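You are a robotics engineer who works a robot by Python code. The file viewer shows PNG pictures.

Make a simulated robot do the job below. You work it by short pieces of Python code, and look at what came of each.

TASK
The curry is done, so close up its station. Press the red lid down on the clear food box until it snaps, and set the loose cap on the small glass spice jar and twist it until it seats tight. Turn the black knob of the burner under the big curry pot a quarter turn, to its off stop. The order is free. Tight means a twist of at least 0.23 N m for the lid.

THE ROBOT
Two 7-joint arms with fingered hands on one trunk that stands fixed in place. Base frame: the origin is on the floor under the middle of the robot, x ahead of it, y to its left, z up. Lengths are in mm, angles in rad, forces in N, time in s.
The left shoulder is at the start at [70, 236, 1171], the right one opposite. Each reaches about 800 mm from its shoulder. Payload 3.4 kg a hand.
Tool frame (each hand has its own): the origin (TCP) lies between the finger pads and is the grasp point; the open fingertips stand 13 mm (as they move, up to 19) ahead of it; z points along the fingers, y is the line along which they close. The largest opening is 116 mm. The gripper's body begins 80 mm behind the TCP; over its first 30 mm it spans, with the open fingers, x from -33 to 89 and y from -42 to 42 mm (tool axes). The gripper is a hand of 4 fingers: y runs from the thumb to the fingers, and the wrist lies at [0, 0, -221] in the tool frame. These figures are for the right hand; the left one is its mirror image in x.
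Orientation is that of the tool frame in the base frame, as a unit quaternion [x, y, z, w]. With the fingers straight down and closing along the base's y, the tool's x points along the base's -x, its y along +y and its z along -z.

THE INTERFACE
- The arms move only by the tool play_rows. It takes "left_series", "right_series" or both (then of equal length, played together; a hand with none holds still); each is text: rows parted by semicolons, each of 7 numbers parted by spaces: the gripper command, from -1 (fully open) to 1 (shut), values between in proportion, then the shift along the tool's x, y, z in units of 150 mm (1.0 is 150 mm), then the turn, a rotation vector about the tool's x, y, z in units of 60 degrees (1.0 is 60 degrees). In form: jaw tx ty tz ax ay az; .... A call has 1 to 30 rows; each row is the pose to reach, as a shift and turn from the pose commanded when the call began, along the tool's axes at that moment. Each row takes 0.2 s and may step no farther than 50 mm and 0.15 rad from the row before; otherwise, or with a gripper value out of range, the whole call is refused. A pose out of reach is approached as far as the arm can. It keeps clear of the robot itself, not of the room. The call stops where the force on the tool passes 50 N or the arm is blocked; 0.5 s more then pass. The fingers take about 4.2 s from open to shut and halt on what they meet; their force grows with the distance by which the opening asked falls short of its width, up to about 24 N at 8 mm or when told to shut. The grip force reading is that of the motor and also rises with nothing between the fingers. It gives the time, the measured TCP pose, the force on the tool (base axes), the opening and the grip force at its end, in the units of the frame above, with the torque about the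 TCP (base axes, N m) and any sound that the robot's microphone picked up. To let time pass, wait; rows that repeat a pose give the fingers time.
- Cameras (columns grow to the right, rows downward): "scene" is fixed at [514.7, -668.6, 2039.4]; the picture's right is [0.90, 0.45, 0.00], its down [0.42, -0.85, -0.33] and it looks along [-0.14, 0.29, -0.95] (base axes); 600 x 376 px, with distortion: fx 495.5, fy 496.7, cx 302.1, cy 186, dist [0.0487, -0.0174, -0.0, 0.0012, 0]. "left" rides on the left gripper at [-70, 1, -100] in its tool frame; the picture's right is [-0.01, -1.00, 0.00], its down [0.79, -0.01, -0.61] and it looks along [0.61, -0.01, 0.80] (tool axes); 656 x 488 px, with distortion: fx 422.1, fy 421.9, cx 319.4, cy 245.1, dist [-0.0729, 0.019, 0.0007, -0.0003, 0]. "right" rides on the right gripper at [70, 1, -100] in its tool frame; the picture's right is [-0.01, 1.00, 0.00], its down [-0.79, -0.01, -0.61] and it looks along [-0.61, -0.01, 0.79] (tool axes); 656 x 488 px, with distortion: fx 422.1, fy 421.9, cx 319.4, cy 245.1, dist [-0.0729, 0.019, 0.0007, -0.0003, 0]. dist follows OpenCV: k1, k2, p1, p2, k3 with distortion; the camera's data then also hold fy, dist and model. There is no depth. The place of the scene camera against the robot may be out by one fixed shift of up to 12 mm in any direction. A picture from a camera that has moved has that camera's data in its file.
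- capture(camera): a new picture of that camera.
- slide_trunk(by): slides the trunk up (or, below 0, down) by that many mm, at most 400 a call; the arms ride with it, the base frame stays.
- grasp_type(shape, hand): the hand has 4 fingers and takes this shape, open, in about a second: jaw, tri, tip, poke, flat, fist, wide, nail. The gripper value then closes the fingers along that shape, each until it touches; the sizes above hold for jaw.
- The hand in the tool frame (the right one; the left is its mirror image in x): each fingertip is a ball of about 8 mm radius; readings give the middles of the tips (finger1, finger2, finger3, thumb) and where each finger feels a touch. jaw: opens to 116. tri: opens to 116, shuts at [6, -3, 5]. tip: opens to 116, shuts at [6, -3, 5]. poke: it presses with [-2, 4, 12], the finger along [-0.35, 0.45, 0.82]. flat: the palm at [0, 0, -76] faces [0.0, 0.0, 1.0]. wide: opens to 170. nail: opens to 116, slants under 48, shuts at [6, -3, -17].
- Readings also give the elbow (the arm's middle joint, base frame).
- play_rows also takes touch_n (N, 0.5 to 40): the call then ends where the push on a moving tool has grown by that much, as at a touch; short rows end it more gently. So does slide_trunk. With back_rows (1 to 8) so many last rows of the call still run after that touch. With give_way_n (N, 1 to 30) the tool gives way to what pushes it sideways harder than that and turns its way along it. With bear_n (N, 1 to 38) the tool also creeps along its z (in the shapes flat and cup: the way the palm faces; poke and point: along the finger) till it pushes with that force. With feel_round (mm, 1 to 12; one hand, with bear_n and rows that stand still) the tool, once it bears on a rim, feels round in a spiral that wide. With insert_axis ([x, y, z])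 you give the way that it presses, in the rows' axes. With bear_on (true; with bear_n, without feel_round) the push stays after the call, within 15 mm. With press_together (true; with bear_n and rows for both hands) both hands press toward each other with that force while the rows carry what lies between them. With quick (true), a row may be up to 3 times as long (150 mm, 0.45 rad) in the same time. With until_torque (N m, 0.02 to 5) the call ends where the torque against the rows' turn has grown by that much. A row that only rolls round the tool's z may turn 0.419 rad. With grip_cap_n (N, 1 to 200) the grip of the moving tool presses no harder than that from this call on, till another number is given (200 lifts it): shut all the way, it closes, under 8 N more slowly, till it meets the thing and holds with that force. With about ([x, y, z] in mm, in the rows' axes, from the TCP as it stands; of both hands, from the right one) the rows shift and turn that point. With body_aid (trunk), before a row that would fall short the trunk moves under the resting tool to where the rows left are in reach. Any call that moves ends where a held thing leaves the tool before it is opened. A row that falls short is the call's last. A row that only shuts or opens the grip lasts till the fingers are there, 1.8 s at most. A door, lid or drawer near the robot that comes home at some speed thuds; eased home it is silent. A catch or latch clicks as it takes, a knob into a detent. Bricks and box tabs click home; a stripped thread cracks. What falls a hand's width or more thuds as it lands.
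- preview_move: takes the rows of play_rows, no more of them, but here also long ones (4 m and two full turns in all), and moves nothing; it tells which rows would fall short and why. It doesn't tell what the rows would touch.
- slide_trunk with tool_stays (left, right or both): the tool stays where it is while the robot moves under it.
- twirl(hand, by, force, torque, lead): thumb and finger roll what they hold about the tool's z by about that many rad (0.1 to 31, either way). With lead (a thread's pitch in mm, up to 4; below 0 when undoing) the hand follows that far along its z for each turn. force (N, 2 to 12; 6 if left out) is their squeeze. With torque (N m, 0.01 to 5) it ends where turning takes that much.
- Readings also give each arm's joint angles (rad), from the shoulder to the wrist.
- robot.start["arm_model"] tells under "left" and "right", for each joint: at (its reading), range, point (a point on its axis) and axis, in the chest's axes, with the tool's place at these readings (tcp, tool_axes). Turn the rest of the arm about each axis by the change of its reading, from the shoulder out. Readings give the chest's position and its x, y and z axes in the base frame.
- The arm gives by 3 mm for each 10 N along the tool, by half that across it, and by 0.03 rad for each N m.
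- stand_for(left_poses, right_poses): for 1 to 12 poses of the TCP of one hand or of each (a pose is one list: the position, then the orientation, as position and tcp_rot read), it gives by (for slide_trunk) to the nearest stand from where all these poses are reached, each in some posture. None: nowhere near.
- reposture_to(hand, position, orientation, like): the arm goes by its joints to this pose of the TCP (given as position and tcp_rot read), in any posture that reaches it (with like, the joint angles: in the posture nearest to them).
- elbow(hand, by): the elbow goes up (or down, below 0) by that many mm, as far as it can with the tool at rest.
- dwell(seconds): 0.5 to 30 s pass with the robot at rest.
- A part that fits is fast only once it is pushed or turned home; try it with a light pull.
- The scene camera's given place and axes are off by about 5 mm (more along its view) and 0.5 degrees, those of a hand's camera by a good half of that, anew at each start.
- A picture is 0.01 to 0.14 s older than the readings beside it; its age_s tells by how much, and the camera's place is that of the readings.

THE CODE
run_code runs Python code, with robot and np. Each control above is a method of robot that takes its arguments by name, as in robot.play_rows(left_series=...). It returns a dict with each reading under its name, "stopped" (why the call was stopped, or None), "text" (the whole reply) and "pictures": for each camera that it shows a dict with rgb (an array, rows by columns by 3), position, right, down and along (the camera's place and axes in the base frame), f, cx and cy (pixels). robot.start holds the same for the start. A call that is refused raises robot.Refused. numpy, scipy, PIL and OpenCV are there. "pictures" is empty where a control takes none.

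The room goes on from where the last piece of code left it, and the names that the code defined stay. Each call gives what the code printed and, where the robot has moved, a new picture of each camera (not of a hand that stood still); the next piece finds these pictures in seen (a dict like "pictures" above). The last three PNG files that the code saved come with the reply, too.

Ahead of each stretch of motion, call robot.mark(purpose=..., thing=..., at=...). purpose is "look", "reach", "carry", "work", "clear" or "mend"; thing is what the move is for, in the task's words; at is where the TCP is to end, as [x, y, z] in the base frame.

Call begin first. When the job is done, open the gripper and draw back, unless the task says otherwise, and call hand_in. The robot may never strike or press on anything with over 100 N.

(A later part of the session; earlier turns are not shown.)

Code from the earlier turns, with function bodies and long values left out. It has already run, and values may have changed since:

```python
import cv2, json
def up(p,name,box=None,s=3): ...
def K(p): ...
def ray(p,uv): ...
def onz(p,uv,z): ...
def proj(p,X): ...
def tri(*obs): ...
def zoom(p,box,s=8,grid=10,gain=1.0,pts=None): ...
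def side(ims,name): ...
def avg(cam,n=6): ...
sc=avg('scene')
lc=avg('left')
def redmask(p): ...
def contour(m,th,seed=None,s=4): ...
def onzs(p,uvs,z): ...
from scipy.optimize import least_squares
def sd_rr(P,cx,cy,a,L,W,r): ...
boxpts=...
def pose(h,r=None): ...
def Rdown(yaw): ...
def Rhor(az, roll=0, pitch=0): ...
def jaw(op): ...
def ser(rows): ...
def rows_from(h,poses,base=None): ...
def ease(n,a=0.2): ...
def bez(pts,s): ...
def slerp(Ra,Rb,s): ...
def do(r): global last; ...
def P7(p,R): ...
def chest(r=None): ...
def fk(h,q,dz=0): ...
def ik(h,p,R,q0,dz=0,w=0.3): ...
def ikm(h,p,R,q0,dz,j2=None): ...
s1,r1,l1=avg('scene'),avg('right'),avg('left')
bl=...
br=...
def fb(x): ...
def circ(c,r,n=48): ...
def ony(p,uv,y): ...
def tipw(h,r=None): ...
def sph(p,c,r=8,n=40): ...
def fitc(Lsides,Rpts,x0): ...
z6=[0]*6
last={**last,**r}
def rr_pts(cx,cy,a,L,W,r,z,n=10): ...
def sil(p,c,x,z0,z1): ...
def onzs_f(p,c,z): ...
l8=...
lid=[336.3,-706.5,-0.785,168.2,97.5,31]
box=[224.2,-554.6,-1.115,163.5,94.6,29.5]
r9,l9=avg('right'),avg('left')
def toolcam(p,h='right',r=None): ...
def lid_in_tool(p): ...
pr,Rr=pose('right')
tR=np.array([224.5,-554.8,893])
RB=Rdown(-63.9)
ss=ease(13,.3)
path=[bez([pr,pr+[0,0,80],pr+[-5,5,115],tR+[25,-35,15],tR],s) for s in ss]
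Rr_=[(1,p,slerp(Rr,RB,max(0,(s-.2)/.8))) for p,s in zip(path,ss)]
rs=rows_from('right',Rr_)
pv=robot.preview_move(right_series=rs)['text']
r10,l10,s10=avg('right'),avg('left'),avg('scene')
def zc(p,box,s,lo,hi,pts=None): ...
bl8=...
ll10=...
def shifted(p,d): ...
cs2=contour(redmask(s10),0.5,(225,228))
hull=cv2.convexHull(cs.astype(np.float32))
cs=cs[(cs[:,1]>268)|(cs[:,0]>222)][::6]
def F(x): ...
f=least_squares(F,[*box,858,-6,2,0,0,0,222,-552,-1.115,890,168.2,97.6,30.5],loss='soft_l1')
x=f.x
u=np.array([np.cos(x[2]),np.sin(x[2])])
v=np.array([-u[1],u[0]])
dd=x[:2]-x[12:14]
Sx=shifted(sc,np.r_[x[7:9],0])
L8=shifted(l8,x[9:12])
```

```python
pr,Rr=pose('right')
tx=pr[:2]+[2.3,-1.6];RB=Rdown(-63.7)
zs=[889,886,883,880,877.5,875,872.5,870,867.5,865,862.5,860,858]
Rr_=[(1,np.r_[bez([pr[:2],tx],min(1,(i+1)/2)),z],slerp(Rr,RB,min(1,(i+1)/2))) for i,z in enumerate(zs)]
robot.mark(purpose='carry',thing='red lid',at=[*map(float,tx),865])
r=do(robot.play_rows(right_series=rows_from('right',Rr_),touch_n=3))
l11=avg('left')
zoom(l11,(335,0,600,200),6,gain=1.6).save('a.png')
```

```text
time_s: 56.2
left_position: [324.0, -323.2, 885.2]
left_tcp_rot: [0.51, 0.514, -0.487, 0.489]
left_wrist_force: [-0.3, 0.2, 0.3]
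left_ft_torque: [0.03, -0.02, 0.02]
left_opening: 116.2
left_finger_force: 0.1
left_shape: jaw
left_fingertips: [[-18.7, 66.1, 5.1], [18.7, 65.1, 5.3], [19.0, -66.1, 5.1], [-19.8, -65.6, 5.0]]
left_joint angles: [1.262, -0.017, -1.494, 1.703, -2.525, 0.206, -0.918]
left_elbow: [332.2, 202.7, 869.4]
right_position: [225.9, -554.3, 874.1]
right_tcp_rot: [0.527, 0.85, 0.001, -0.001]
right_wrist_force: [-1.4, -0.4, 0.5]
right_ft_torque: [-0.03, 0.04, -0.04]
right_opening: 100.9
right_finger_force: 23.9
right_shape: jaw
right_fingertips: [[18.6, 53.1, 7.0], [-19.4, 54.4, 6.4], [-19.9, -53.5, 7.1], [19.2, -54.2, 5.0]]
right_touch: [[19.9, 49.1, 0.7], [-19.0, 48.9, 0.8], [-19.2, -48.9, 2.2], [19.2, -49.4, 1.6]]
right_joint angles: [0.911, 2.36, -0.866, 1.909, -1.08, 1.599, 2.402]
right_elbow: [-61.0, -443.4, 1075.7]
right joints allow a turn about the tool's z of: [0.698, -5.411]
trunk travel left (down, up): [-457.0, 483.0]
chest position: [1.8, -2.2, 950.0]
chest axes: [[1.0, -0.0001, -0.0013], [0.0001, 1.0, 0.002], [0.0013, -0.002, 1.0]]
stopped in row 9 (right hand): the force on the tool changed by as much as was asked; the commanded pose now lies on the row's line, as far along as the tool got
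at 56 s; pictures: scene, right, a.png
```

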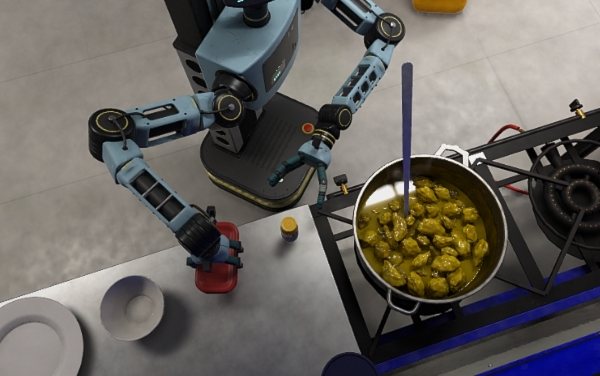

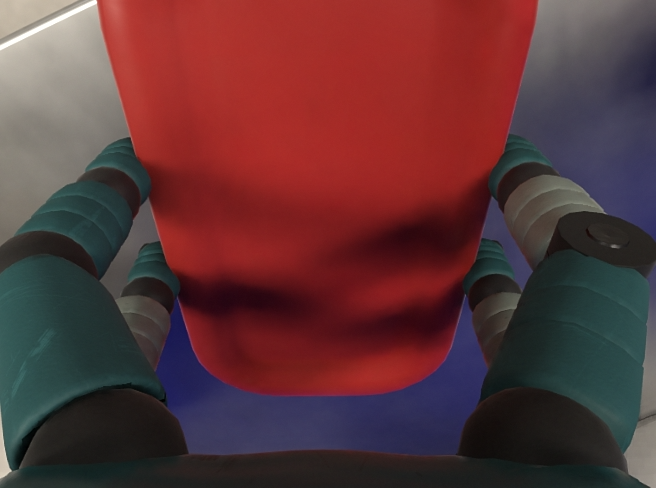

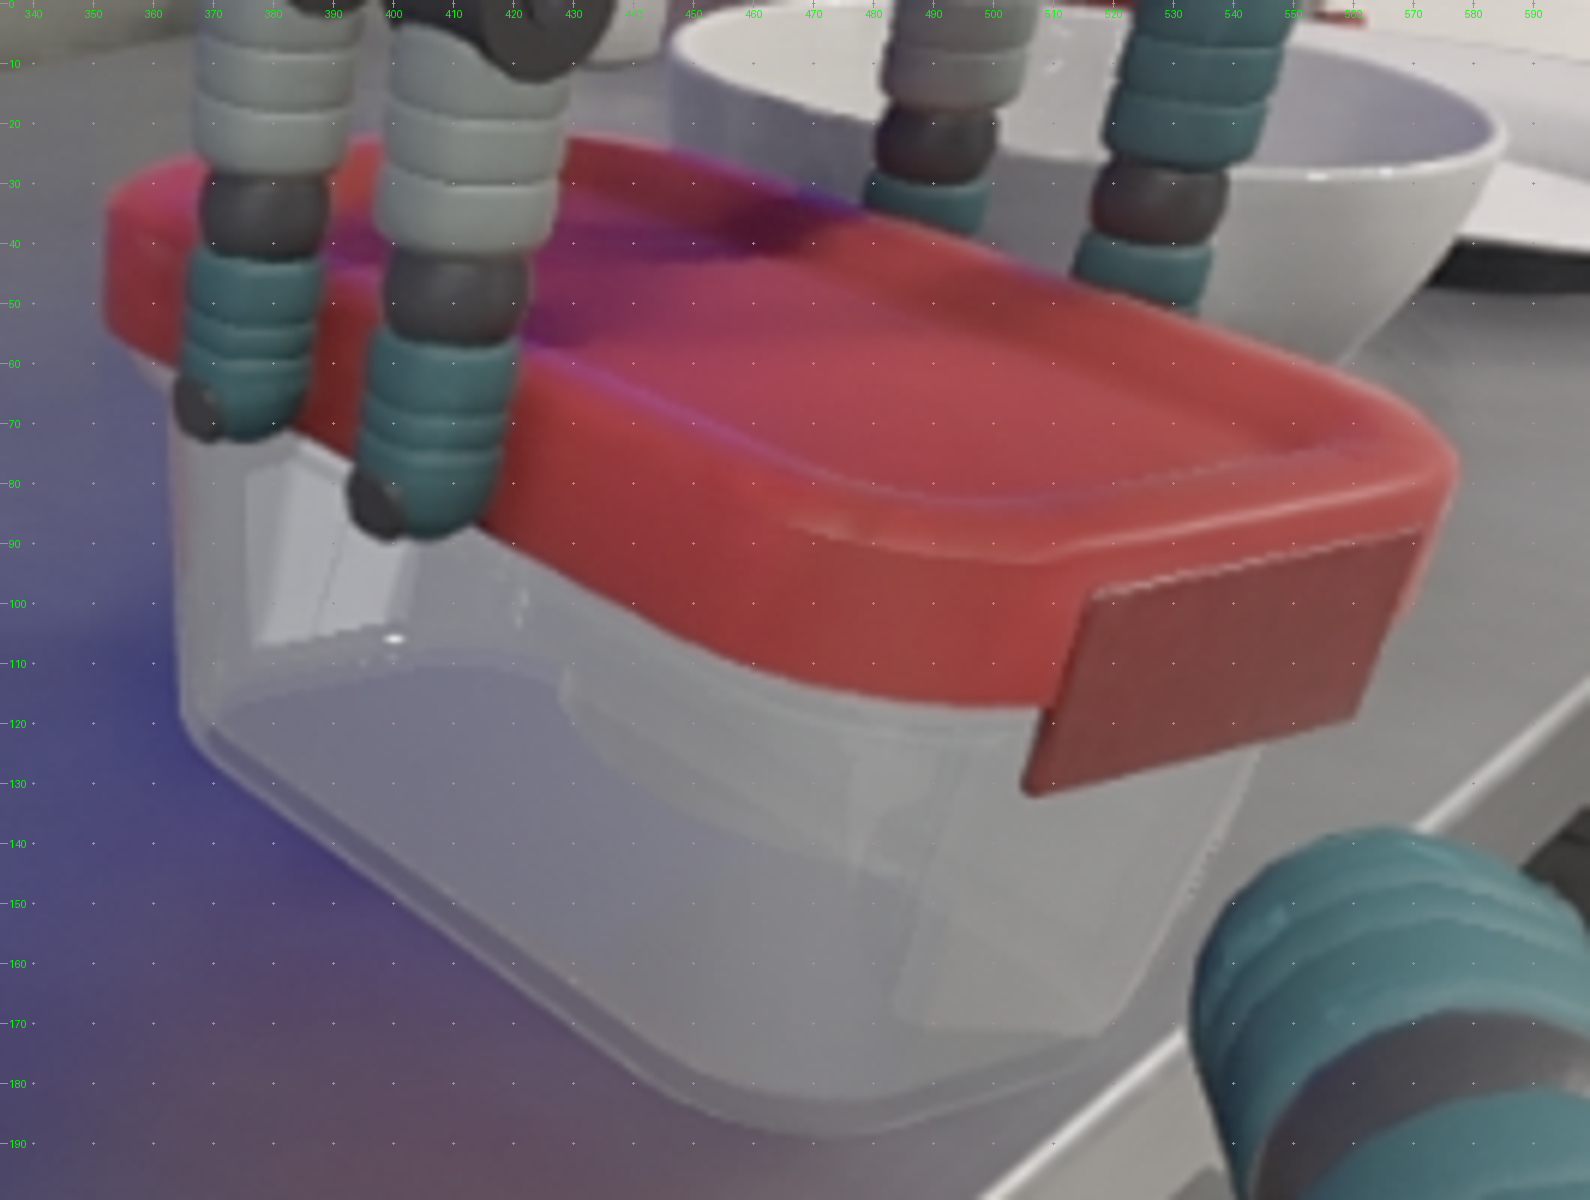

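```python
s11=avg('scene')
ll11=[(352,35),(351.5,52),(358,28),(430,21.8),(450,25),(478,34),(510,46),(540,54.5),(565,64),(573,69.5),(577.7,77),(569,101),(505,117.5),(485,116.3),(465,112),(450,106),(430,96.5),(417,89),(387,72.5),(358,58.5)]
def redpts(p):
    cs=np.vstack([contour(redmask(p),0.5,(215,280)),contour(redmask(p),0.5,(226,228))]); hull=cv2.convexHull(cs.astype(np.float32))
    cs=np.array([c for c in cs if abs(cv2.pointPolygonTest(hull,(float(c[0]),float(c[1])),True))<0.35])
    return cs[(cs[:,1]>268)|(cs[:,0]>222)][::6]
cs11=redpts(s11)
# inner edge of the box's rim in the scene picture (sharp dark edge)
inner=[(210,226.3),(220,226.3),(229,226.3),(236.2,240),(235.8,260),(235,278),(226,290.6),(215,290.6),(207,290.3),(199.2,278),(200.2,262),(201.6,243),(204,229.5),(234.3,229.5),(232.3,287.3),(201.3,287.3)]
Sx=shifted(sc,np.array([-7.7,3.3,0]))
g=least_squares(lambda b:sd_rr(onzs_f(Sx,inner,857),*b),box);print('scene box',g.x.round(3),g.fun.std())
g=least_squares(lambda b:sil(Sx,cs11,b,859,874),lid[:0]+[225,-554,-1.11,168,97,30]);print('scene lid',g.x.round(3),g.fun.std())
def F(x):
    b=x[:6];zb=x[6];l=[*x[7:10],b[3]+2*x[11],b[4]+2*x[11],b[5]+x[11]];zl=x[10]
    return np.r_[sil(l8,bl8,b,zb-3,zb),sil(l8,ll11,l,zl-x[12],zl),(zb-859)*2,(x[12]-15.5)]
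f=least_squares(F,[*box,858,225,-554,-1.11,875,3,16]);print(f.x.round(3),f.fun.round(1))
```

```text
scene box [ 226.279 -553.69    -1.096  154.712   84.295   22.541] 0.44802531735247797
scene lid [ 225.363 -553.179   -1.104  166.36    93.578   28.53 ] 0.4015948432054872
[ 224.336 -554.512   -1.126  165.489   95.164   30.212  859.091  229.609 -541.785   -1.093  880.884   -0.736   15.635] [ 0.3 -2.4  0.3  2.   0.4 -0.7  0.1  1.1 -1.3 -0.4  0.9 -0.7  0.5  1.1  0.2 -1.2 -0.2  0.4  0.6 -2.1  1.8  0.5 -1.1 -0.2 -0.1  0.2  0.3  0.1 -0.5  0.7 -0.
 -1.   0.2  0.2  0.1]
at 56 s; pictures: none, as the robot has not moved
```

```python
robot.mark(purpose='work',thing='red lid on the clear food box',at=[225.5,-554.3,862])
r=do(robot.play_rows(right_series=ser([[1,0,0,0,0,0,0]]*3),bear_n=25,feel_round=3))
l12=avg('left')
zoom(l12,(335,0,600,200),6,gain=1.6).save('a.png')
```

```text
time_s: 74.1
left_position: [322.6, -322.8, 886.9]
left_tcp_rot: [0.509, 0.513, -0.488, 0.49]
left_wrist_force: [-0.1, 0.4, 0.2]
left_mean force: [0.05, 0.02, -0.02]
left_ft_torque: [0.01, -0.03, -0.01]
left_opening: 116.2
left_finger_force: 0.1
left_shape: jaw
left_fingertips: [[-18.7, 66.1, 5.1], [18.7, 65.1, 5.3], [19.0, -66.1, 5.1], [-19.8, -65.6, 5.0]]
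left_joint angles: [1.262, -0.017, -1.494, 1.703, -2.525, 0.206, -0.918]
left_elbow: [332.2, 202.7, 869.4]
right_position: [225.8, -556.1, 865.3]
right_tcp_rot: [0.527, 0.85, 0.0, 0.0]
right_wrist_force: [1.0, 0.6, 7.4]
right_mean force: [0.06, -0.1, 3.64]
right_ft_torque: [-0.03, 0.03, 0.0]
right_opening: 100.4
right_finger_force: 24.2
right_shape: jaw
right_fingertips: [[18.6, 54.4, 6.7], [-19.4, 54.4, 6.4], [-19.9, -53.5, 7.1], [19.2, -54.2, 5.0]]
right_touch: [[18.5, 49.1, 0.7], [-19.4, 49.3, 0.6], [-18.7, -49.5, 0.0], [19.1, -48.6, 1.5]]
right_joint angles: [0.885, 2.374, -0.89, 1.918, -1.075, 1.55, 2.389]
right_elbow: [-58.4, -442.0, 1077.3]
right joints allow a turn about the tool's z of: [0.698, -5.411]
the right tool went since the first touch: [0.9, -1.5, -0.1]
trunk travel left (down, up): [-457.0, 483.0]
chest position: [1.4, -1.4, 951.1]
chest axes: [[1.0, 0.0, -0.0012], [0.0, 1.0, 0.0011], [0.0012, -0.0011, 1.0]]
at 74 s; pictures: scene, right, a.png
```

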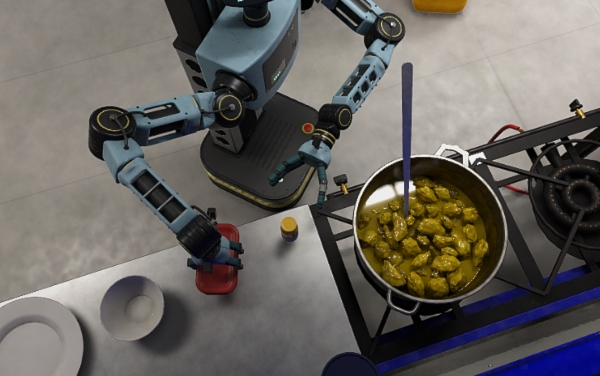

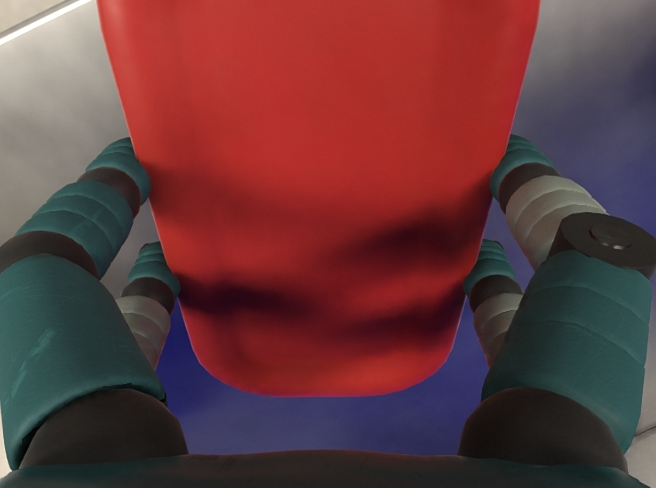

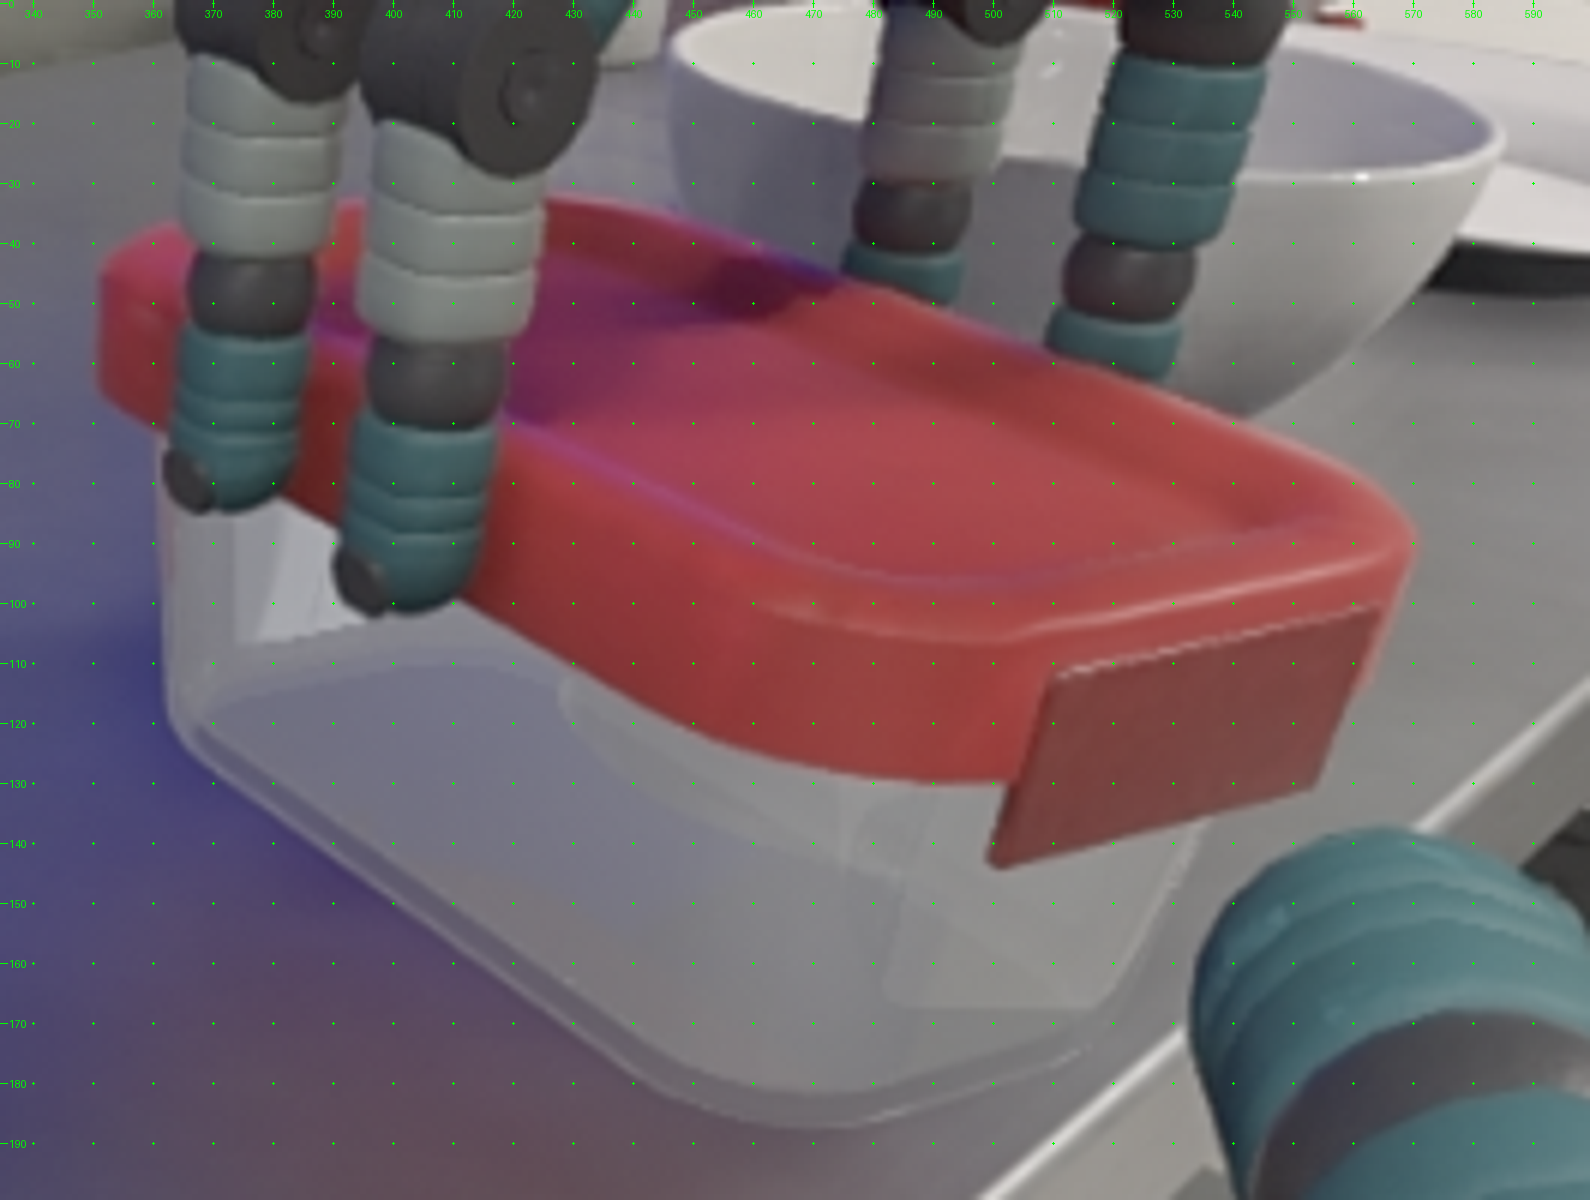

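```python
robot.mark(purpose='work',thing='red lid on the clear food box',at=[225.8,-556,861])
r=do(robot.play_rows(right_series=ser([[1,0,0,0,0,0,0]]*7),bear_n=34))
l13=avg('left')
zoom(l13,(335,0,600,200),6,gain=1.6).save('a.png')
```

```text
time_s: 75.8
left_position: [322.7, -321.1, 886.9]
left_tcp_rot: [0.51, 0.512, -0.488, 0.489]
left_wrist_force: [-0.9, 0.4, -0.4]
left_mean force: [-0.08, -0.11, -0.09]
left_ft_torque: [0.02, 0.01, 0.0]
left_opening: 116.2
left_finger_force: 0.0
left_shape: jaw
left_fingertips: [[-18.7, 66.1, 5.1], [18.7, 65.1, 5.3], [19.0, -66.1, 5.1], [-19.8, -65.6, 5.0]]
left_joint angles: [1.262, -0.019, -1.496, 1.7, -2.525, 0.204, -0.918]
left_elbow: [330.6, 204.0, 870.4]
right_position: [225.3, -555.7, 861.6]
right_tcp_rot: [0.527, 0.85, -0.002, 0.003]
right_wrist_force: [2.6, -1.3, 32.7]
right_mean force: [2.6, -1.71, 25.35]
right_ft_torque: [0.0, 0.15, 0.02]
right_opening: 99.4
right_finger_force: 24.1
right_shape: jaw
right_fingertips: [[18.8, 54.1, 6.3], [-20.0, 53.5, 5.2], [-19.3, -52.8, 6.1], [19.6, -53.5, 6.1]]
right_touch: [[18.7, 49.0, -0.1], [-18.8, 49.4, 0.4], [-19.0, -48.3, -0.3], [19.3, -49.0, -0.3]]
right_joint angles: [0.883, 2.372, -0.904, 1.922, -1.082, 1.532, 2.388]
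right_elbow: [-57.1, -443.3, 1078.7]
right joints allow a turn about the tool's z of: [0.698, -5.411]
trunk travel left (down, up): [-457.0, 483.0]
chest position: [0.2, 3.1, 950.7]
chest axes: [[1.0, 0.0, -0.0001], [0.0, 1.0, -0.002], [0.0001, 0.002, 1.0]]
heard: snap
at 76 s; pictures: scene, a.png
```

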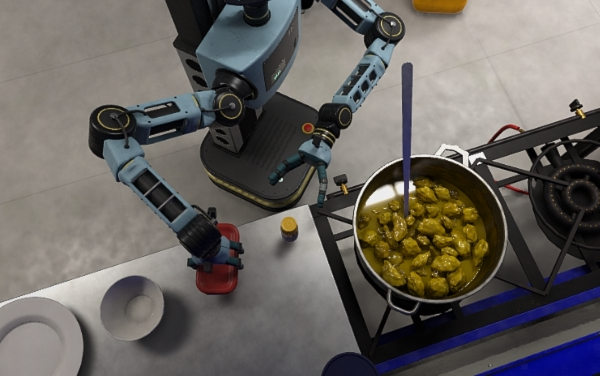

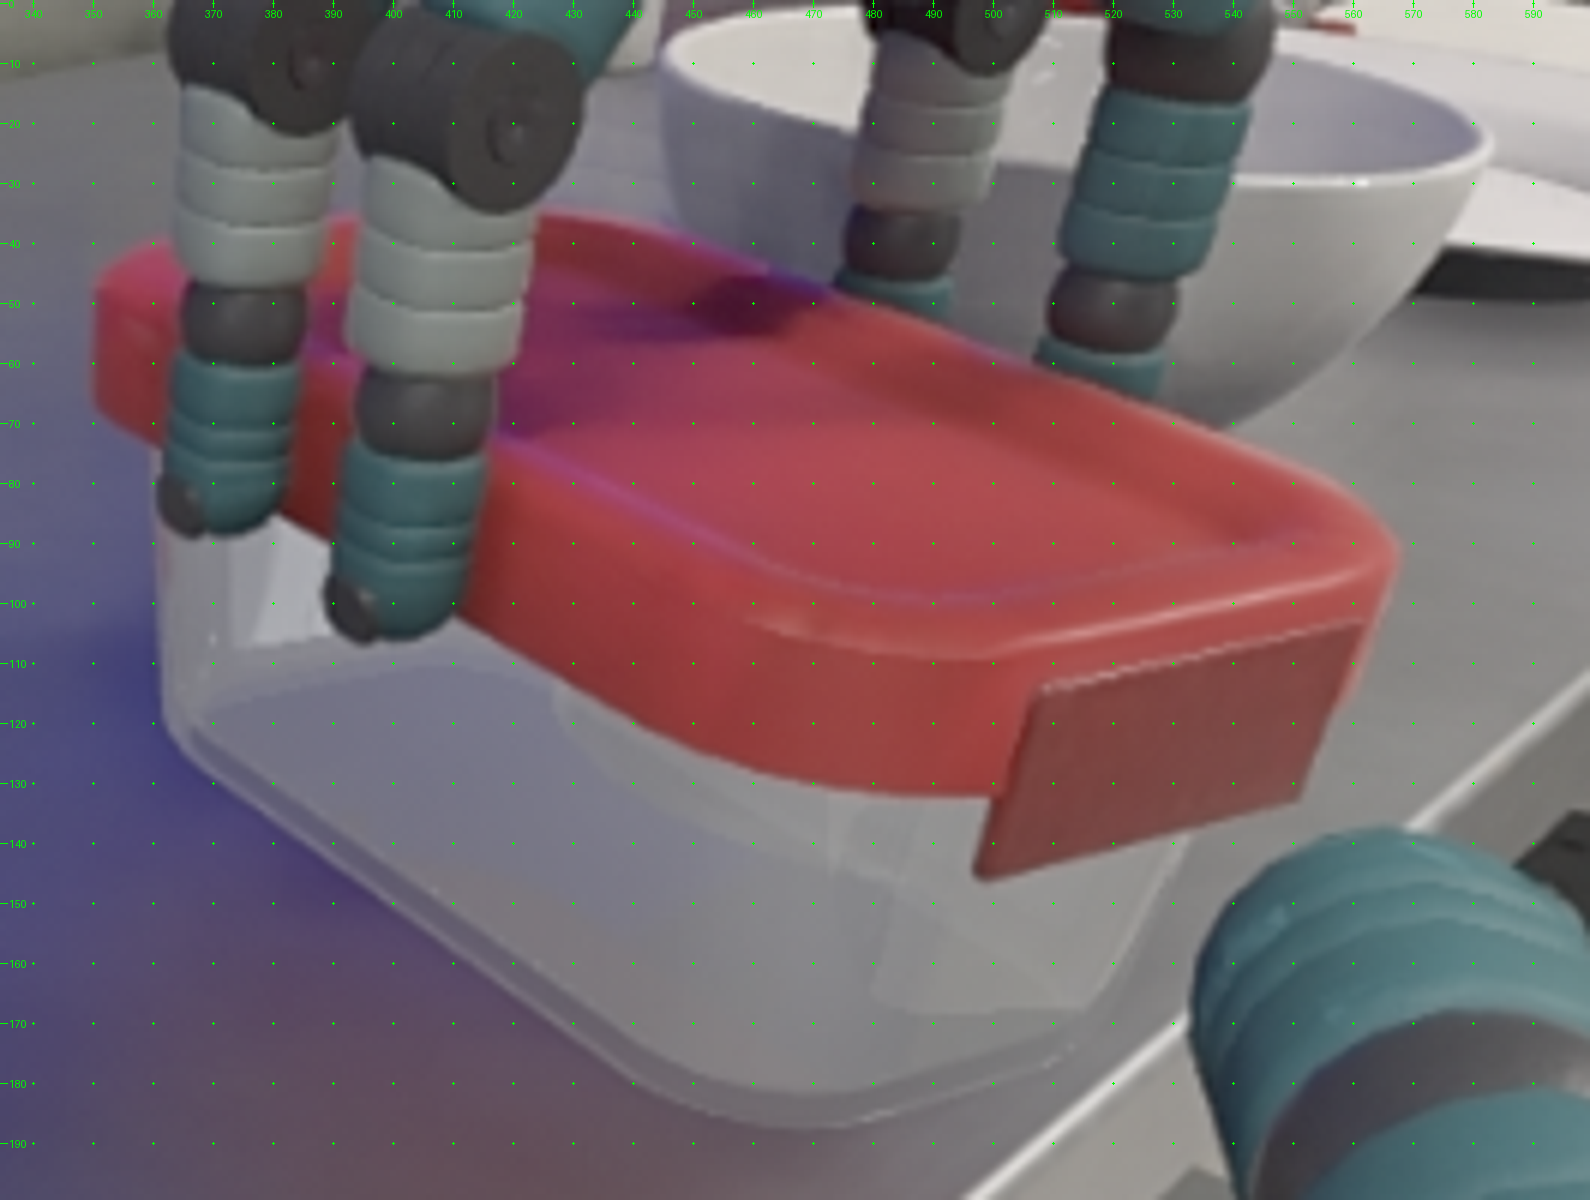

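```python
robot.mark(purpose='work',thing='red lid on the clear food box (light pull)',at=[225.5,-556,867])
r=do(robot.play_rows(right_series=ser([[1,0,0,-d/150,0,0,0] for d in (6,12,17)])))
l14=avg('left')
side([zoom(l13,(345,20,580,200),4,gain=1.6),zoom(l14,(345,20,580,200),4,gain=1.6)],'a.png')
```

```text
time_s: 77.0
left_position: [323.2, -325.1, 886.7]
left_tcp_rot: [0.511, 0.513, -0.488, 0.488]
left_wrist_force: [-0.1, -0.1, 0.7]
left_ft_torque: [0.0, 0.0, 0.03]
left_opening: 116.2
left_finger_force: 0.1
left_shape: jaw
left_fingertips: [[-18.7, 66.1, 5.1], [18.7, 65.1, 5.3], [19.0, -66.1, 5.1], [-19.8, -65.6, 5.0]]
left_joint angles: [1.264, -0.017, -1.494, 1.703, -2.524, 0.206, -0.918]
left_elbow: [330.6, 204.0, 868.5]
right_position: [225.8, -554.1, 865.1]
right_tcp_rot: [0.527, 0.85, 0.0, 0.0]
right_wrist_force: [0.1, 0.1, -0.4]
right_ft_torque: [-0.01, 0.0, 0.01]
right_opening: 99.5
right_finger_force: 23.8
right_shape: jaw
right_fingertips: [[18.8, 54.1, 6.3], [-20.0, 53.5, 5.2], [-19.3, -52.8, 6.1], [19.6, -53.5, 6.1]]
right_touch: [[19.6, 48.9, 0.7], [-18.4, 49.5, 1.1], [-19.0, -47.5, 0.8], [19.3, -49.5, 2.1]]
right_joint angles: [0.88, 2.381, -0.887, 1.923, -1.068, 1.548, 2.389]
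right_elbow: [-59.1, -440.3, 1080.2]
right joints allow a turn about the tool's z of: [0.698, -5.411]
trunk travel left (down, up): [-457.0, 483.0]
chest position: [1.1, -1.6, 950.7]
chest axes: [[1.0, -0.0001, -0.0015], [0.0002, 1.0, 0.0023], [0.0015, -0.0023, 1.0]]
at 77 s; pictures: scene, right, a.png
```

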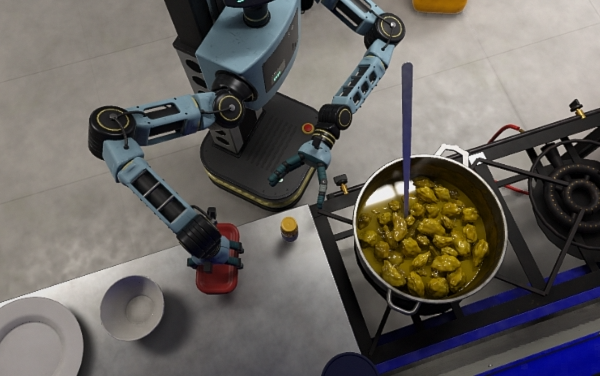

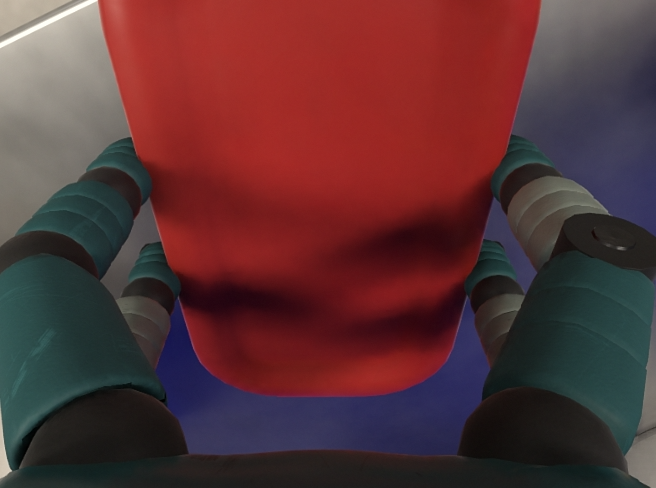

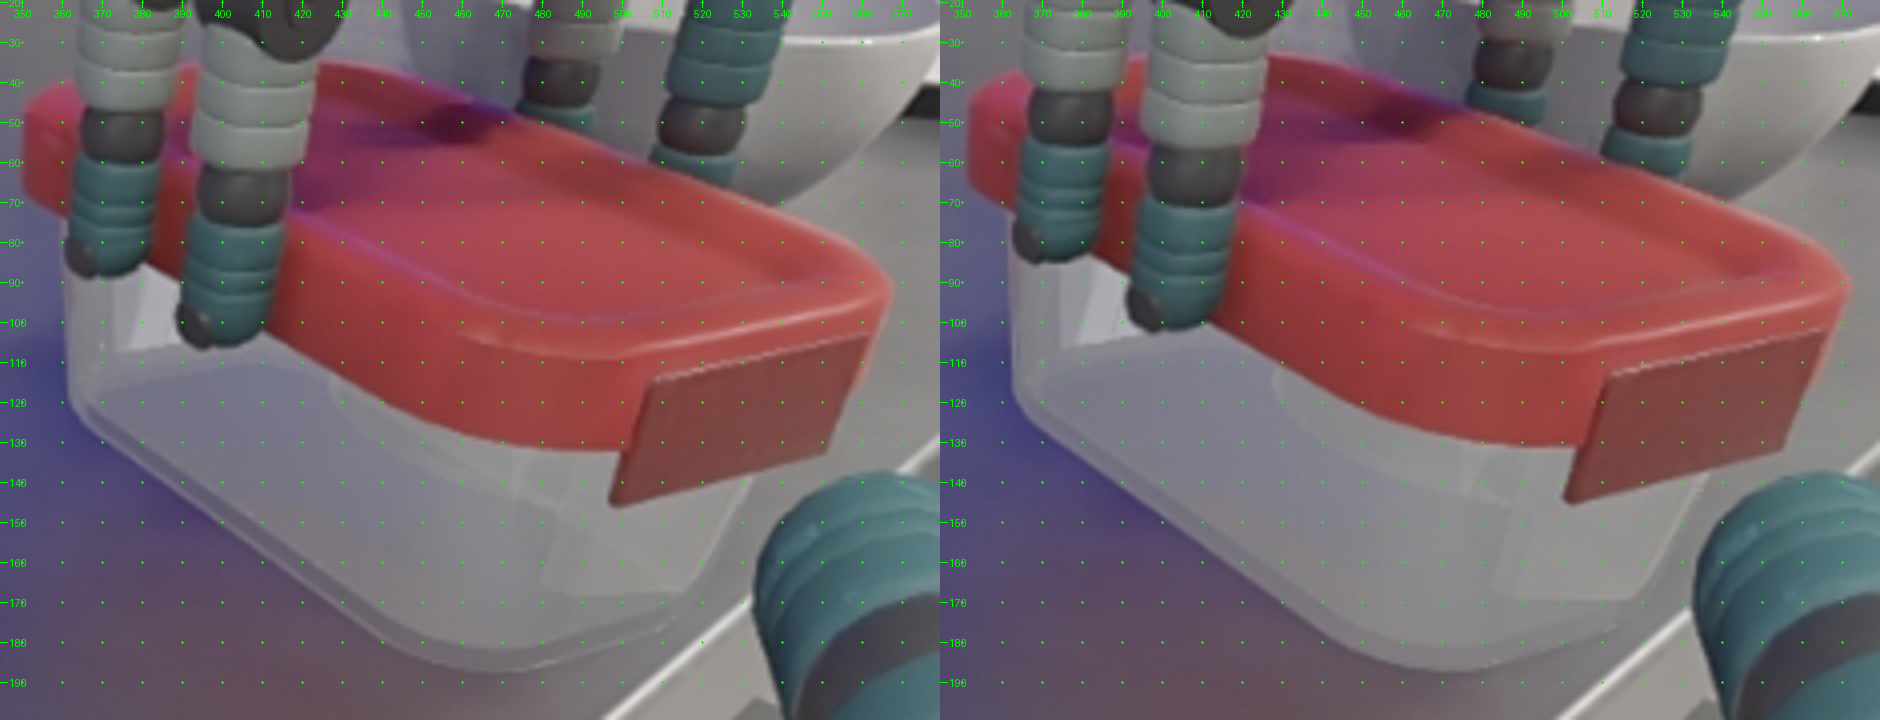

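```python
r=robot.play_rows(right_series=ser([[1,0,0,-d/150,0,0,0] for d in (2.5,5)]));last={**last,**r}
print(r['right_position'],r['right_wrist_force'],r['text'].split('\n')[-1])
l15=avg('left')
side([zoom(l14,(345,20,580,200),4,gain=1.6),zoom(l15,(345,20,580,200),4,gain=1.6)],'a.png')
```

```text
[226.1, -554.2, 871.0] [-0.4, 0.0, -1.3] chest axes: [[1.0, 0.0, -0.0015], [0.0, 1.0, 0.0022], [0.0015, -0.0022, 1.0]]
at 78 s; pictures: scene, right, a.png
```

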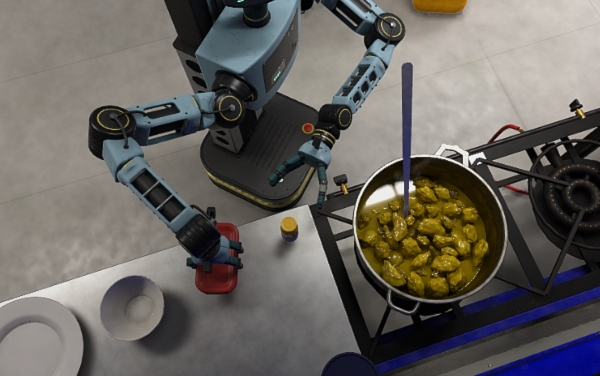

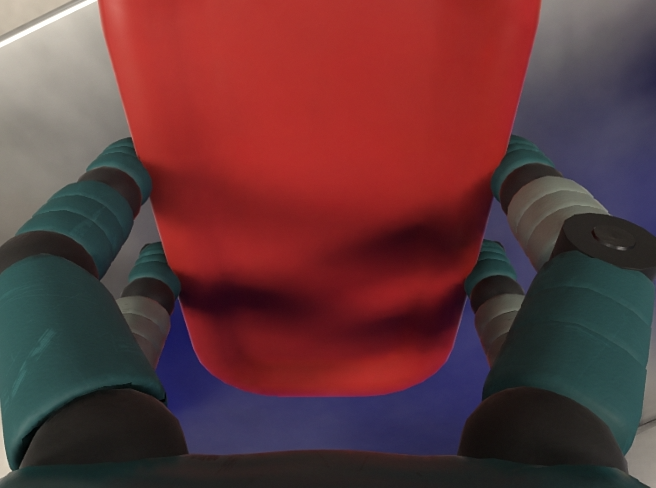

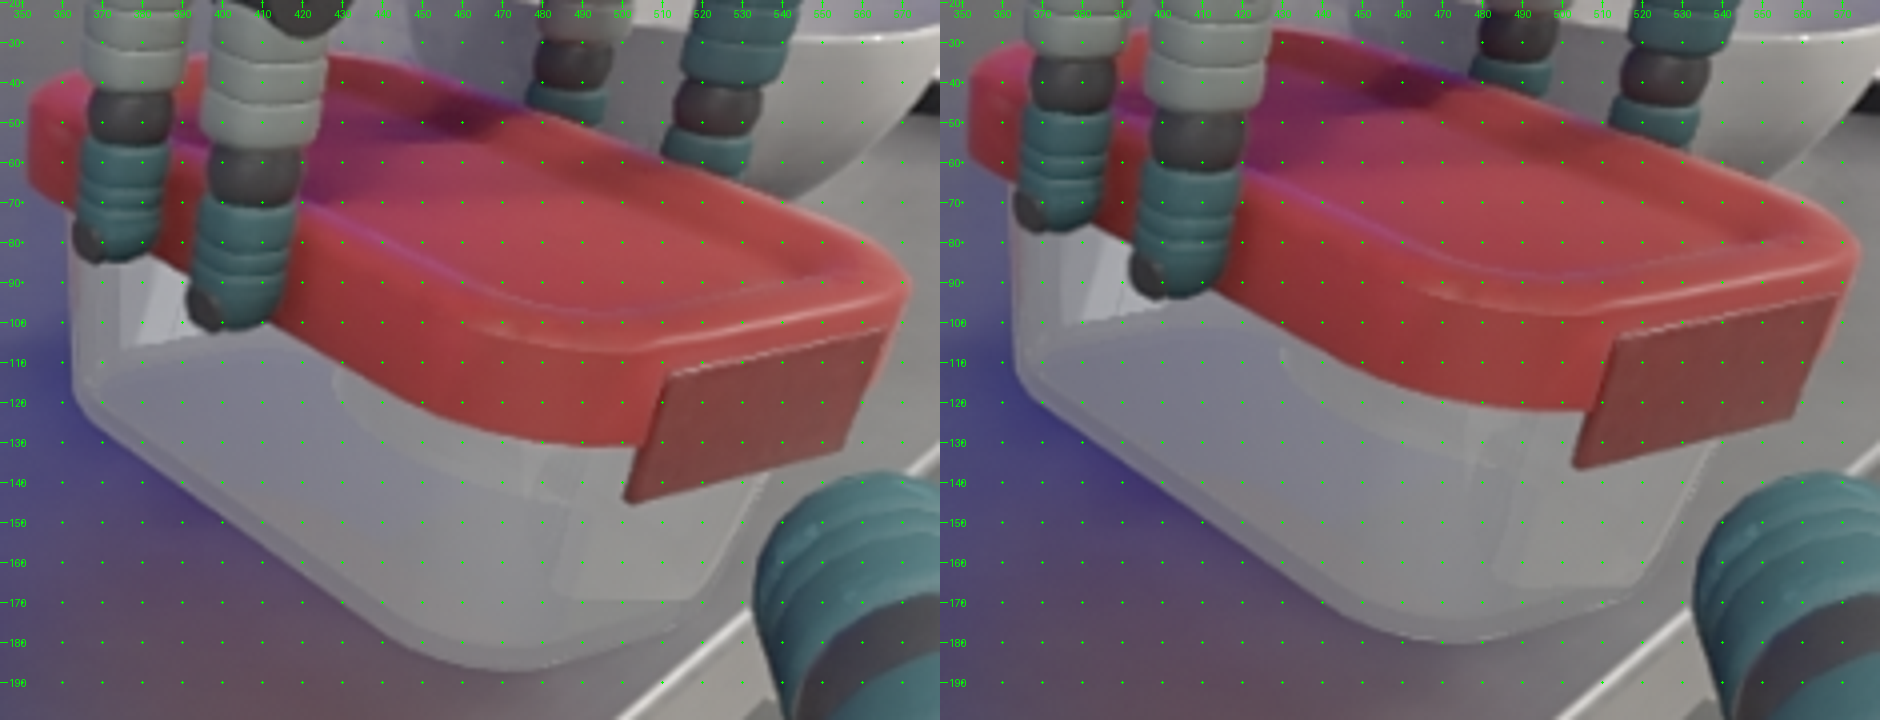

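```python
robot.mark(purpose='carry',thing='clear food box',at=[226,-554,863])
r=robot.play_rows(right_series=ser([[1,0,0,d/150,0,0,0] for d in (2.5,5,6.5,8,9.5)]),touch_n=3);last={**last,**r}
print(r['right_position'],r['right_wrist_force'],r['stopped'])
robot.mark(purpose='clear',thing='red lid',at=[226,-554,965])
r=do(robot.play_rows(right_series=ser([[-1]+z6]+[[-1,0,0,-d/150,0,0,0] for d in 100*ease(6,.35)])))
l16=avg('left')
side([zoom(l12,(345,20,580,200),4,gain=1.6),zoom(l16,(345,20,580,200),4,gain=1.6)],'a.png')
print(onz(l16,(255,408),800),onzs(lc,[(351.2,47.3),(367,65.5),(364,36.3),(378.3,53.5),(372,45.3)],573))
```

```text
[225.6, -556.1, 863.7] [0.5, -0.5, -0.1] stopped in row 5 (right hand): the force on the tool changed by as much as was asked; the commanded pose now lies on the row's line, as far along as the tool got
time_s: 82.0
left_position: [323.3, -324.8, 886.3]
left_tcp_rot: [0.51, 0.513, -0.487, 0.489]
left_wrist_force: [0.1, -1.4, 0.6]
left_ft_torque: [-0.03, 0.0, 0.0]
left_opening: 116.2
left_finger_force: 0.0
left_shape: jaw
left_fingertips: [[-18.7, 66.1, 5.1], [18.7, 65.1, 5.3], [19.0, -66.1, 5.1], [-19.8, -65.6, 5.0]]
left_joint angles: [1.26, -0.017, -1.494, 1.703, -2.525, 0.206, -0.918]
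left_elbow: [330.2, 204.7, 871.5]
right_position: [227.7, -557.0, 965.8]
right_tcp_rot: [0.527, 0.85, 0.0, -0.001]
right_wrist_force: [0.5, -0.6, 1.2]
right_ft_torque: [-0.01, 0.0, -0.04]
right_opening: 115.5
right_finger_force: 0.1
right_shape: jaw
right_fingertips: [[19.1, 65.2, 5.4], [-18.6, 64.7, 5.7], [-18.4, -65.8, 5.3], [19.1, -66.5, 5.3]]
right_joint angles: [0.747, 2.395, -0.595, 1.691, -0.949, 1.787, 2.339]
right_elbow: [-42.0, -435.1, 1106.7]
right joints allow a turn about the tool's z of: [0.698, -5.411]
trunk travel left (down, up): [-457.0, 483.0]
chest position: [1.1, -1.4, 950.9]
chest axes: [[1.0, 0.0, -0.0015], [0.0, 1.0, 0.0021], [0.0015, -0.0021, 1.0]]
[ 349.67317081 -314.77321802  800.        ] [[ 385.73400656 -109.70756949  573.        ]
 [ 356.98364292 -137.91848754  573.        ]
 [ 403.13847726 -129.67604423  573.        ]
 [ 376.72855021 -155.33005842  573.        ]
 [ 389.46351429 -143.81174794  573.        ]]
at 82 s; pictures: scene, right, a.png
```

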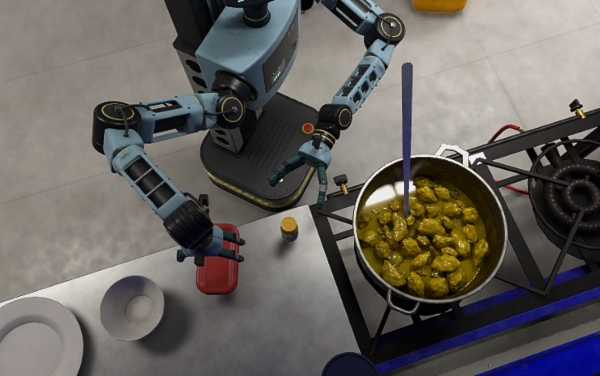

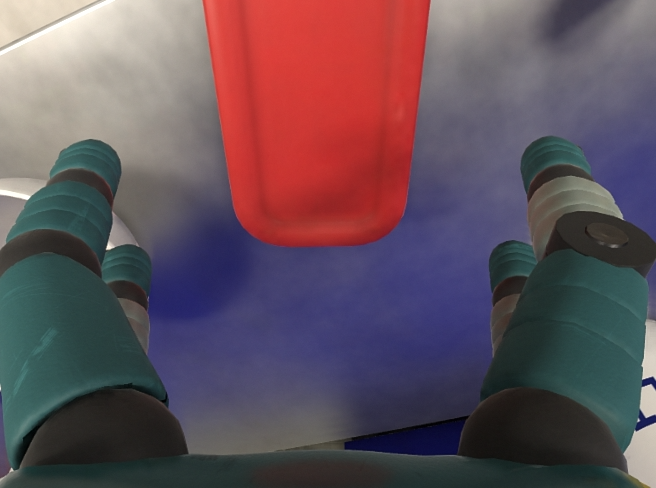

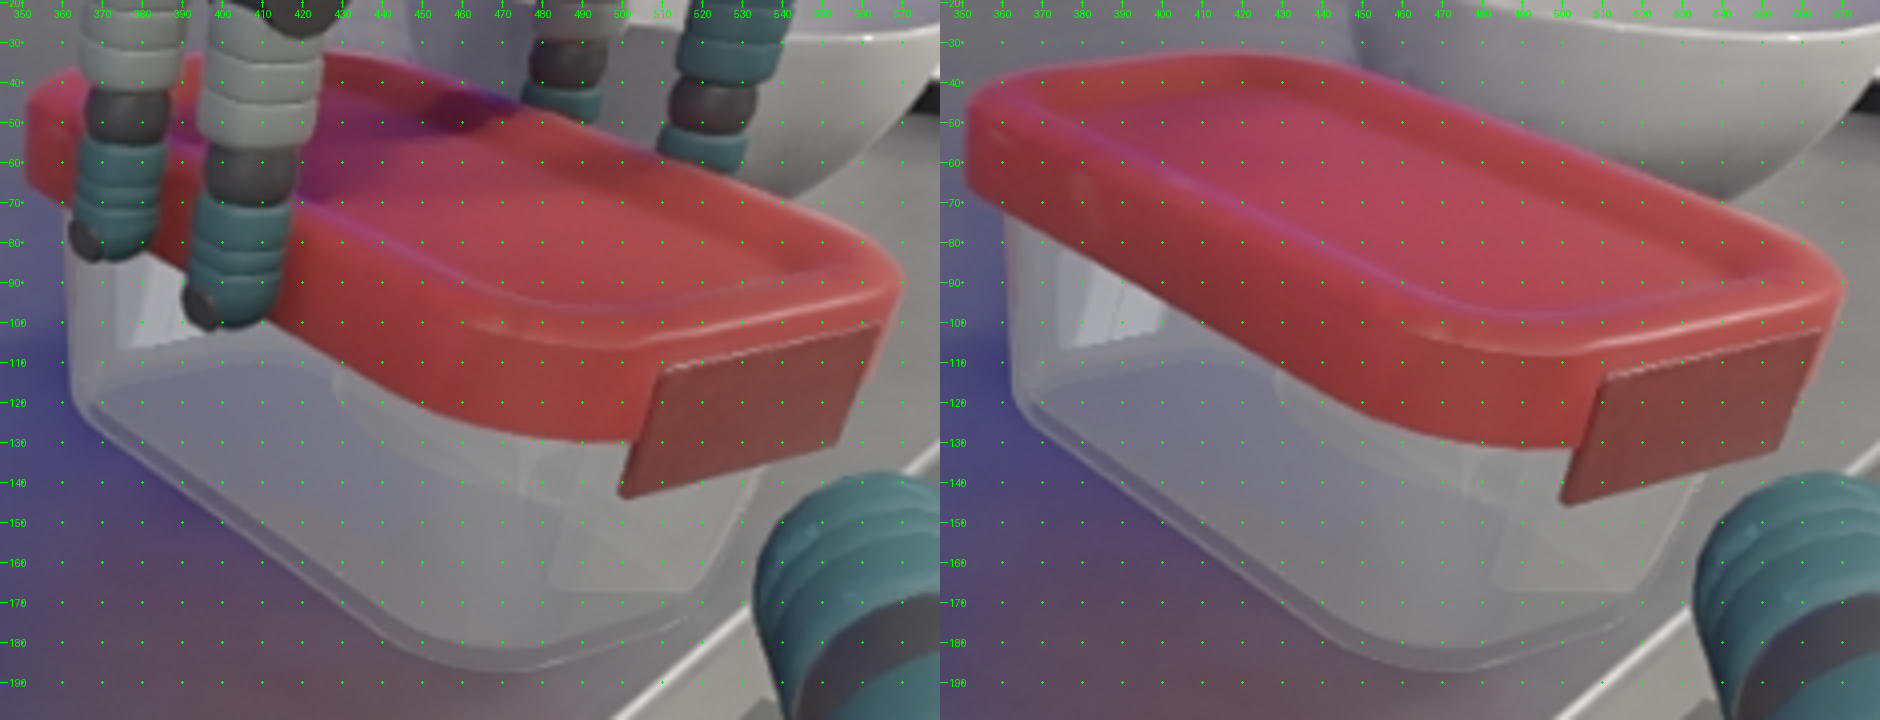

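```python
pl,Rl=pose('left')
RK=Rhor(-45.4,-90);zK=RK.apply([0,0,1]);Kn=np.array([374.2,-126.6,573]);tL=Kn-50*zK
n=20;ss=ease(n,.25)
path=[bez([pl,(315,-170,890),(295,-75,760),(305,-60,590),tL],s) for s in ss]
L=[(jaw(116-76*min(1,(i+1)/16)),p,slerp(Rl,RK,max(0,(s-.08)/.92))) for i,(p,s) in enumerate(zip(path,ss))]
q=np.array(last['left_joint angles'])
for g,p,R in L:
    q,e=ik('left',p,R,q);pts=fk('left',q)[2];print(p.round(),q.round(2),round(e,1),pts[3].round(),pts[5].round())
ls=rows_from('left',L)
print(robot.preview_move(left_series=rows_from('left',L+[(0,Kn,RK)]+[(0,Kn,Rhor(-45.4,a)) for a in (-60,-30,0,10)]))['text'])
```

```text
[ 323. -315.  886.] [ 1.26  0.   -1.5   1.72 -2.52  0.2  -0.92] 0.0 [330. 209. 871.] [322. -94. 897.]
[ 322. -299.  885.] [ 1.25  0.06 -1.49  1.79 -2.53  0.21 -0.92] 0.0 [330. 226. 868.] [321. -78. 896.]
[ 320. -276.  882.] [ 1.24  0.14 -1.49  1.87 -2.53  0.21 -0.92] 0.0 [329. 248. 863.] [319. -55. 892.]
[ 318. -248.  875.] [ 1.09  0.24 -1.43  1.98 -2.59  0.25 -0.9 ] 0.0 [312. 274. 830.] [309. -27. 877.]
[ 315. -218.  862.] [ 0.93  0.34 -1.37  2.09 -2.65  0.26 -0.88] 0.0 [286. 301. 795.] [297.   2. 856.]
[ 313. -191.  844.] [ 0.76  0.43 -1.32  2.16 -2.7   0.24 -0.86] 0.0 [253. 325. 767.] [284.  28. 831.]
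[ 311. -167.  823.] [ 0.59  0.5  -1.27  2.21 -2.74  0.19 -0.85] 0.0 [216. 345. 746.] [271.  50. 804.]
[ 309. -145.  800.] [ 0.43  0.56 -1.22  2.22 -2.76  0.12 -0.85] 0.0 [180. 360. 732.] [258.  69. 776.]
[ 308. -127.  774.] [ 0.29  0.61 -1.17  2.21 -2.76  0.03 -0.85] 0.0 [147. 371. 724.] [245.  84. 746.]
[ 307. -112.  746.] [ 0.16  0.63 -1.14  2.18 -2.75 -0.06 -0.85] 0.0 [119. 378. 720.] [233.  95. 716.]
[307. -99. 718.] [ 0.07  0.64 -1.11  2.12 -2.73 -0.15 -0.84] 0.0 [ 98. 380. 718.] [222. 103. 687.]
[309. -90. 690.] [ 0.    0.63 -1.1   2.05 -2.69 -0.23 -0.82] 0.0 [ 82. 377. 715.] [211. 107. 660.]
[311. -83. 663.] [-0.05  0.61 -1.09  1.97 -2.66 -0.3  -0.79] 0.0 [ 71. 372. 711.] [202. 108. 635.]
[314. -79. 638.] [-0.08  0.57 -1.08  1.89 -2.62 -0.36 -0.76] 0.0 [ 62. 363. 707.] [195. 106. 612.]
[318. -78. 616.] [-0.11  0.53 -1.07  1.82 -2.58 -0.4  -0.72] 0.0 [ 56. 353. 702.] [189. 100. 594.]
[323. -80. 597.] [-0.13  0.48 -1.06  1.75 -2.54 -0.41 -0.69] 0.0 [ 50. 340. 697.] [185.  93. 581.]
[329. -83. 584.] [-0.14  0.43 -1.04  1.71 -2.49 -0.41 -0.67] 0.0 [ 46. 329. 693.] [183.  84. 574.]
[334. -86. 578.] [-0.16  0.39 -1.02  1.68 -2.46 -0.4  -0.66] 0.0 [ 41. 319. 690.] [183.  76. 572.]
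[337. -89. 574.] [-0.18  0.36 -1.01  1.67 -2.44 -0.38 -0.65] 0.0 [ 38. 312. 688.] [183.  70. 572.]
[339. -91. 573.] [-0.18  0.35 -0.99  1.67 -2.42 -0.37 -0.65] 0.0 [ 36. 307. 687.] [184.  67. 573.]
every row is in reach
left fingertips at the last pose, as now bent (base frame): [[423.0, -86.0, 603.0], [427.0, -82.0, 565.0], [335.0, -173.0, 542.0], [330.0, -178.0, 580.0]]
at 82 s; pictures: scene
```

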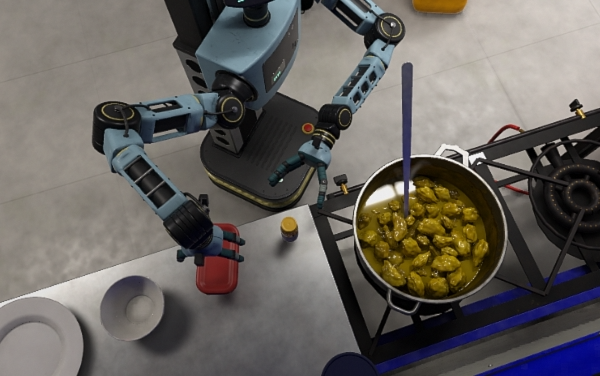

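```python
robot.mark(purpose='reach',thing='black knob of the burner under the curry pot',at=tL.round(1).tolist())
r=do(robot.play_rows(left_series=ls))
l17=avg('left')
zoom(l17,(220,50,420,230),6,gain=1.8).save('a.png')
```

```text
time_s: 86.5
left_position: [338.3, -88.6, 573.4]
left_tcp_rot: [0.267, -0.654, 0.655, -0.268]
left_wrist_force: [-0.6, 0.3, 0.3]
left_ft_torque: [-0.01, -0.02, -0.01]
left_opening: 39.3
left_finger_force: 0.0
left_shape: jaw
left_fingertips: [[-19.8, 27.2, 4.8], [19.3, 28.1, 5.6], [19.4, -28.3, 4.8], [-19.7, -27.8, 4.9]]
left_joint angles: [-0.038, 0.435, -1.18, 1.686, -2.079, -0.483, -0.874]
left_elbow: [67.9, 324.7, 691.5]
right_position: [226.5, -556.2, 966.3]
right_tcp_rot: [0.527, 0.85, 0.0, 0.0]
right_wrist_force: [0.4, 0.1, 0.2]
right_ft_torque: [-0.01, 0.03, 0.02]
right_opening: 115.5
right_finger_force: 0.0
right_shape: jaw
right_fingertips: [[19.1, 65.2, 5.4], [-18.6, 64.7, 5.7], [-18.4, -65.8, 5.3], [19.1, -66.5, 5.3]]
right_joint angles: [0.747, 2.395, -0.597, 1.689, -0.951, 1.787, 2.339]
right_elbow: [-40.9, -432.3, 1107.3]
left joints allow a turn about the tool's z of: [2.618, -4.014]
trunk travel left (down, up): [-457.0, 483.0]
chest position: [1.4, -0.5, 951.1]
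chest axes: [[1.0, 0.0, -0.0005], [0.0, 1.0, 0.0014], [0.0005, -0.0014, 1.0]]
at 87 s; pictures: scene, left, a.png
```

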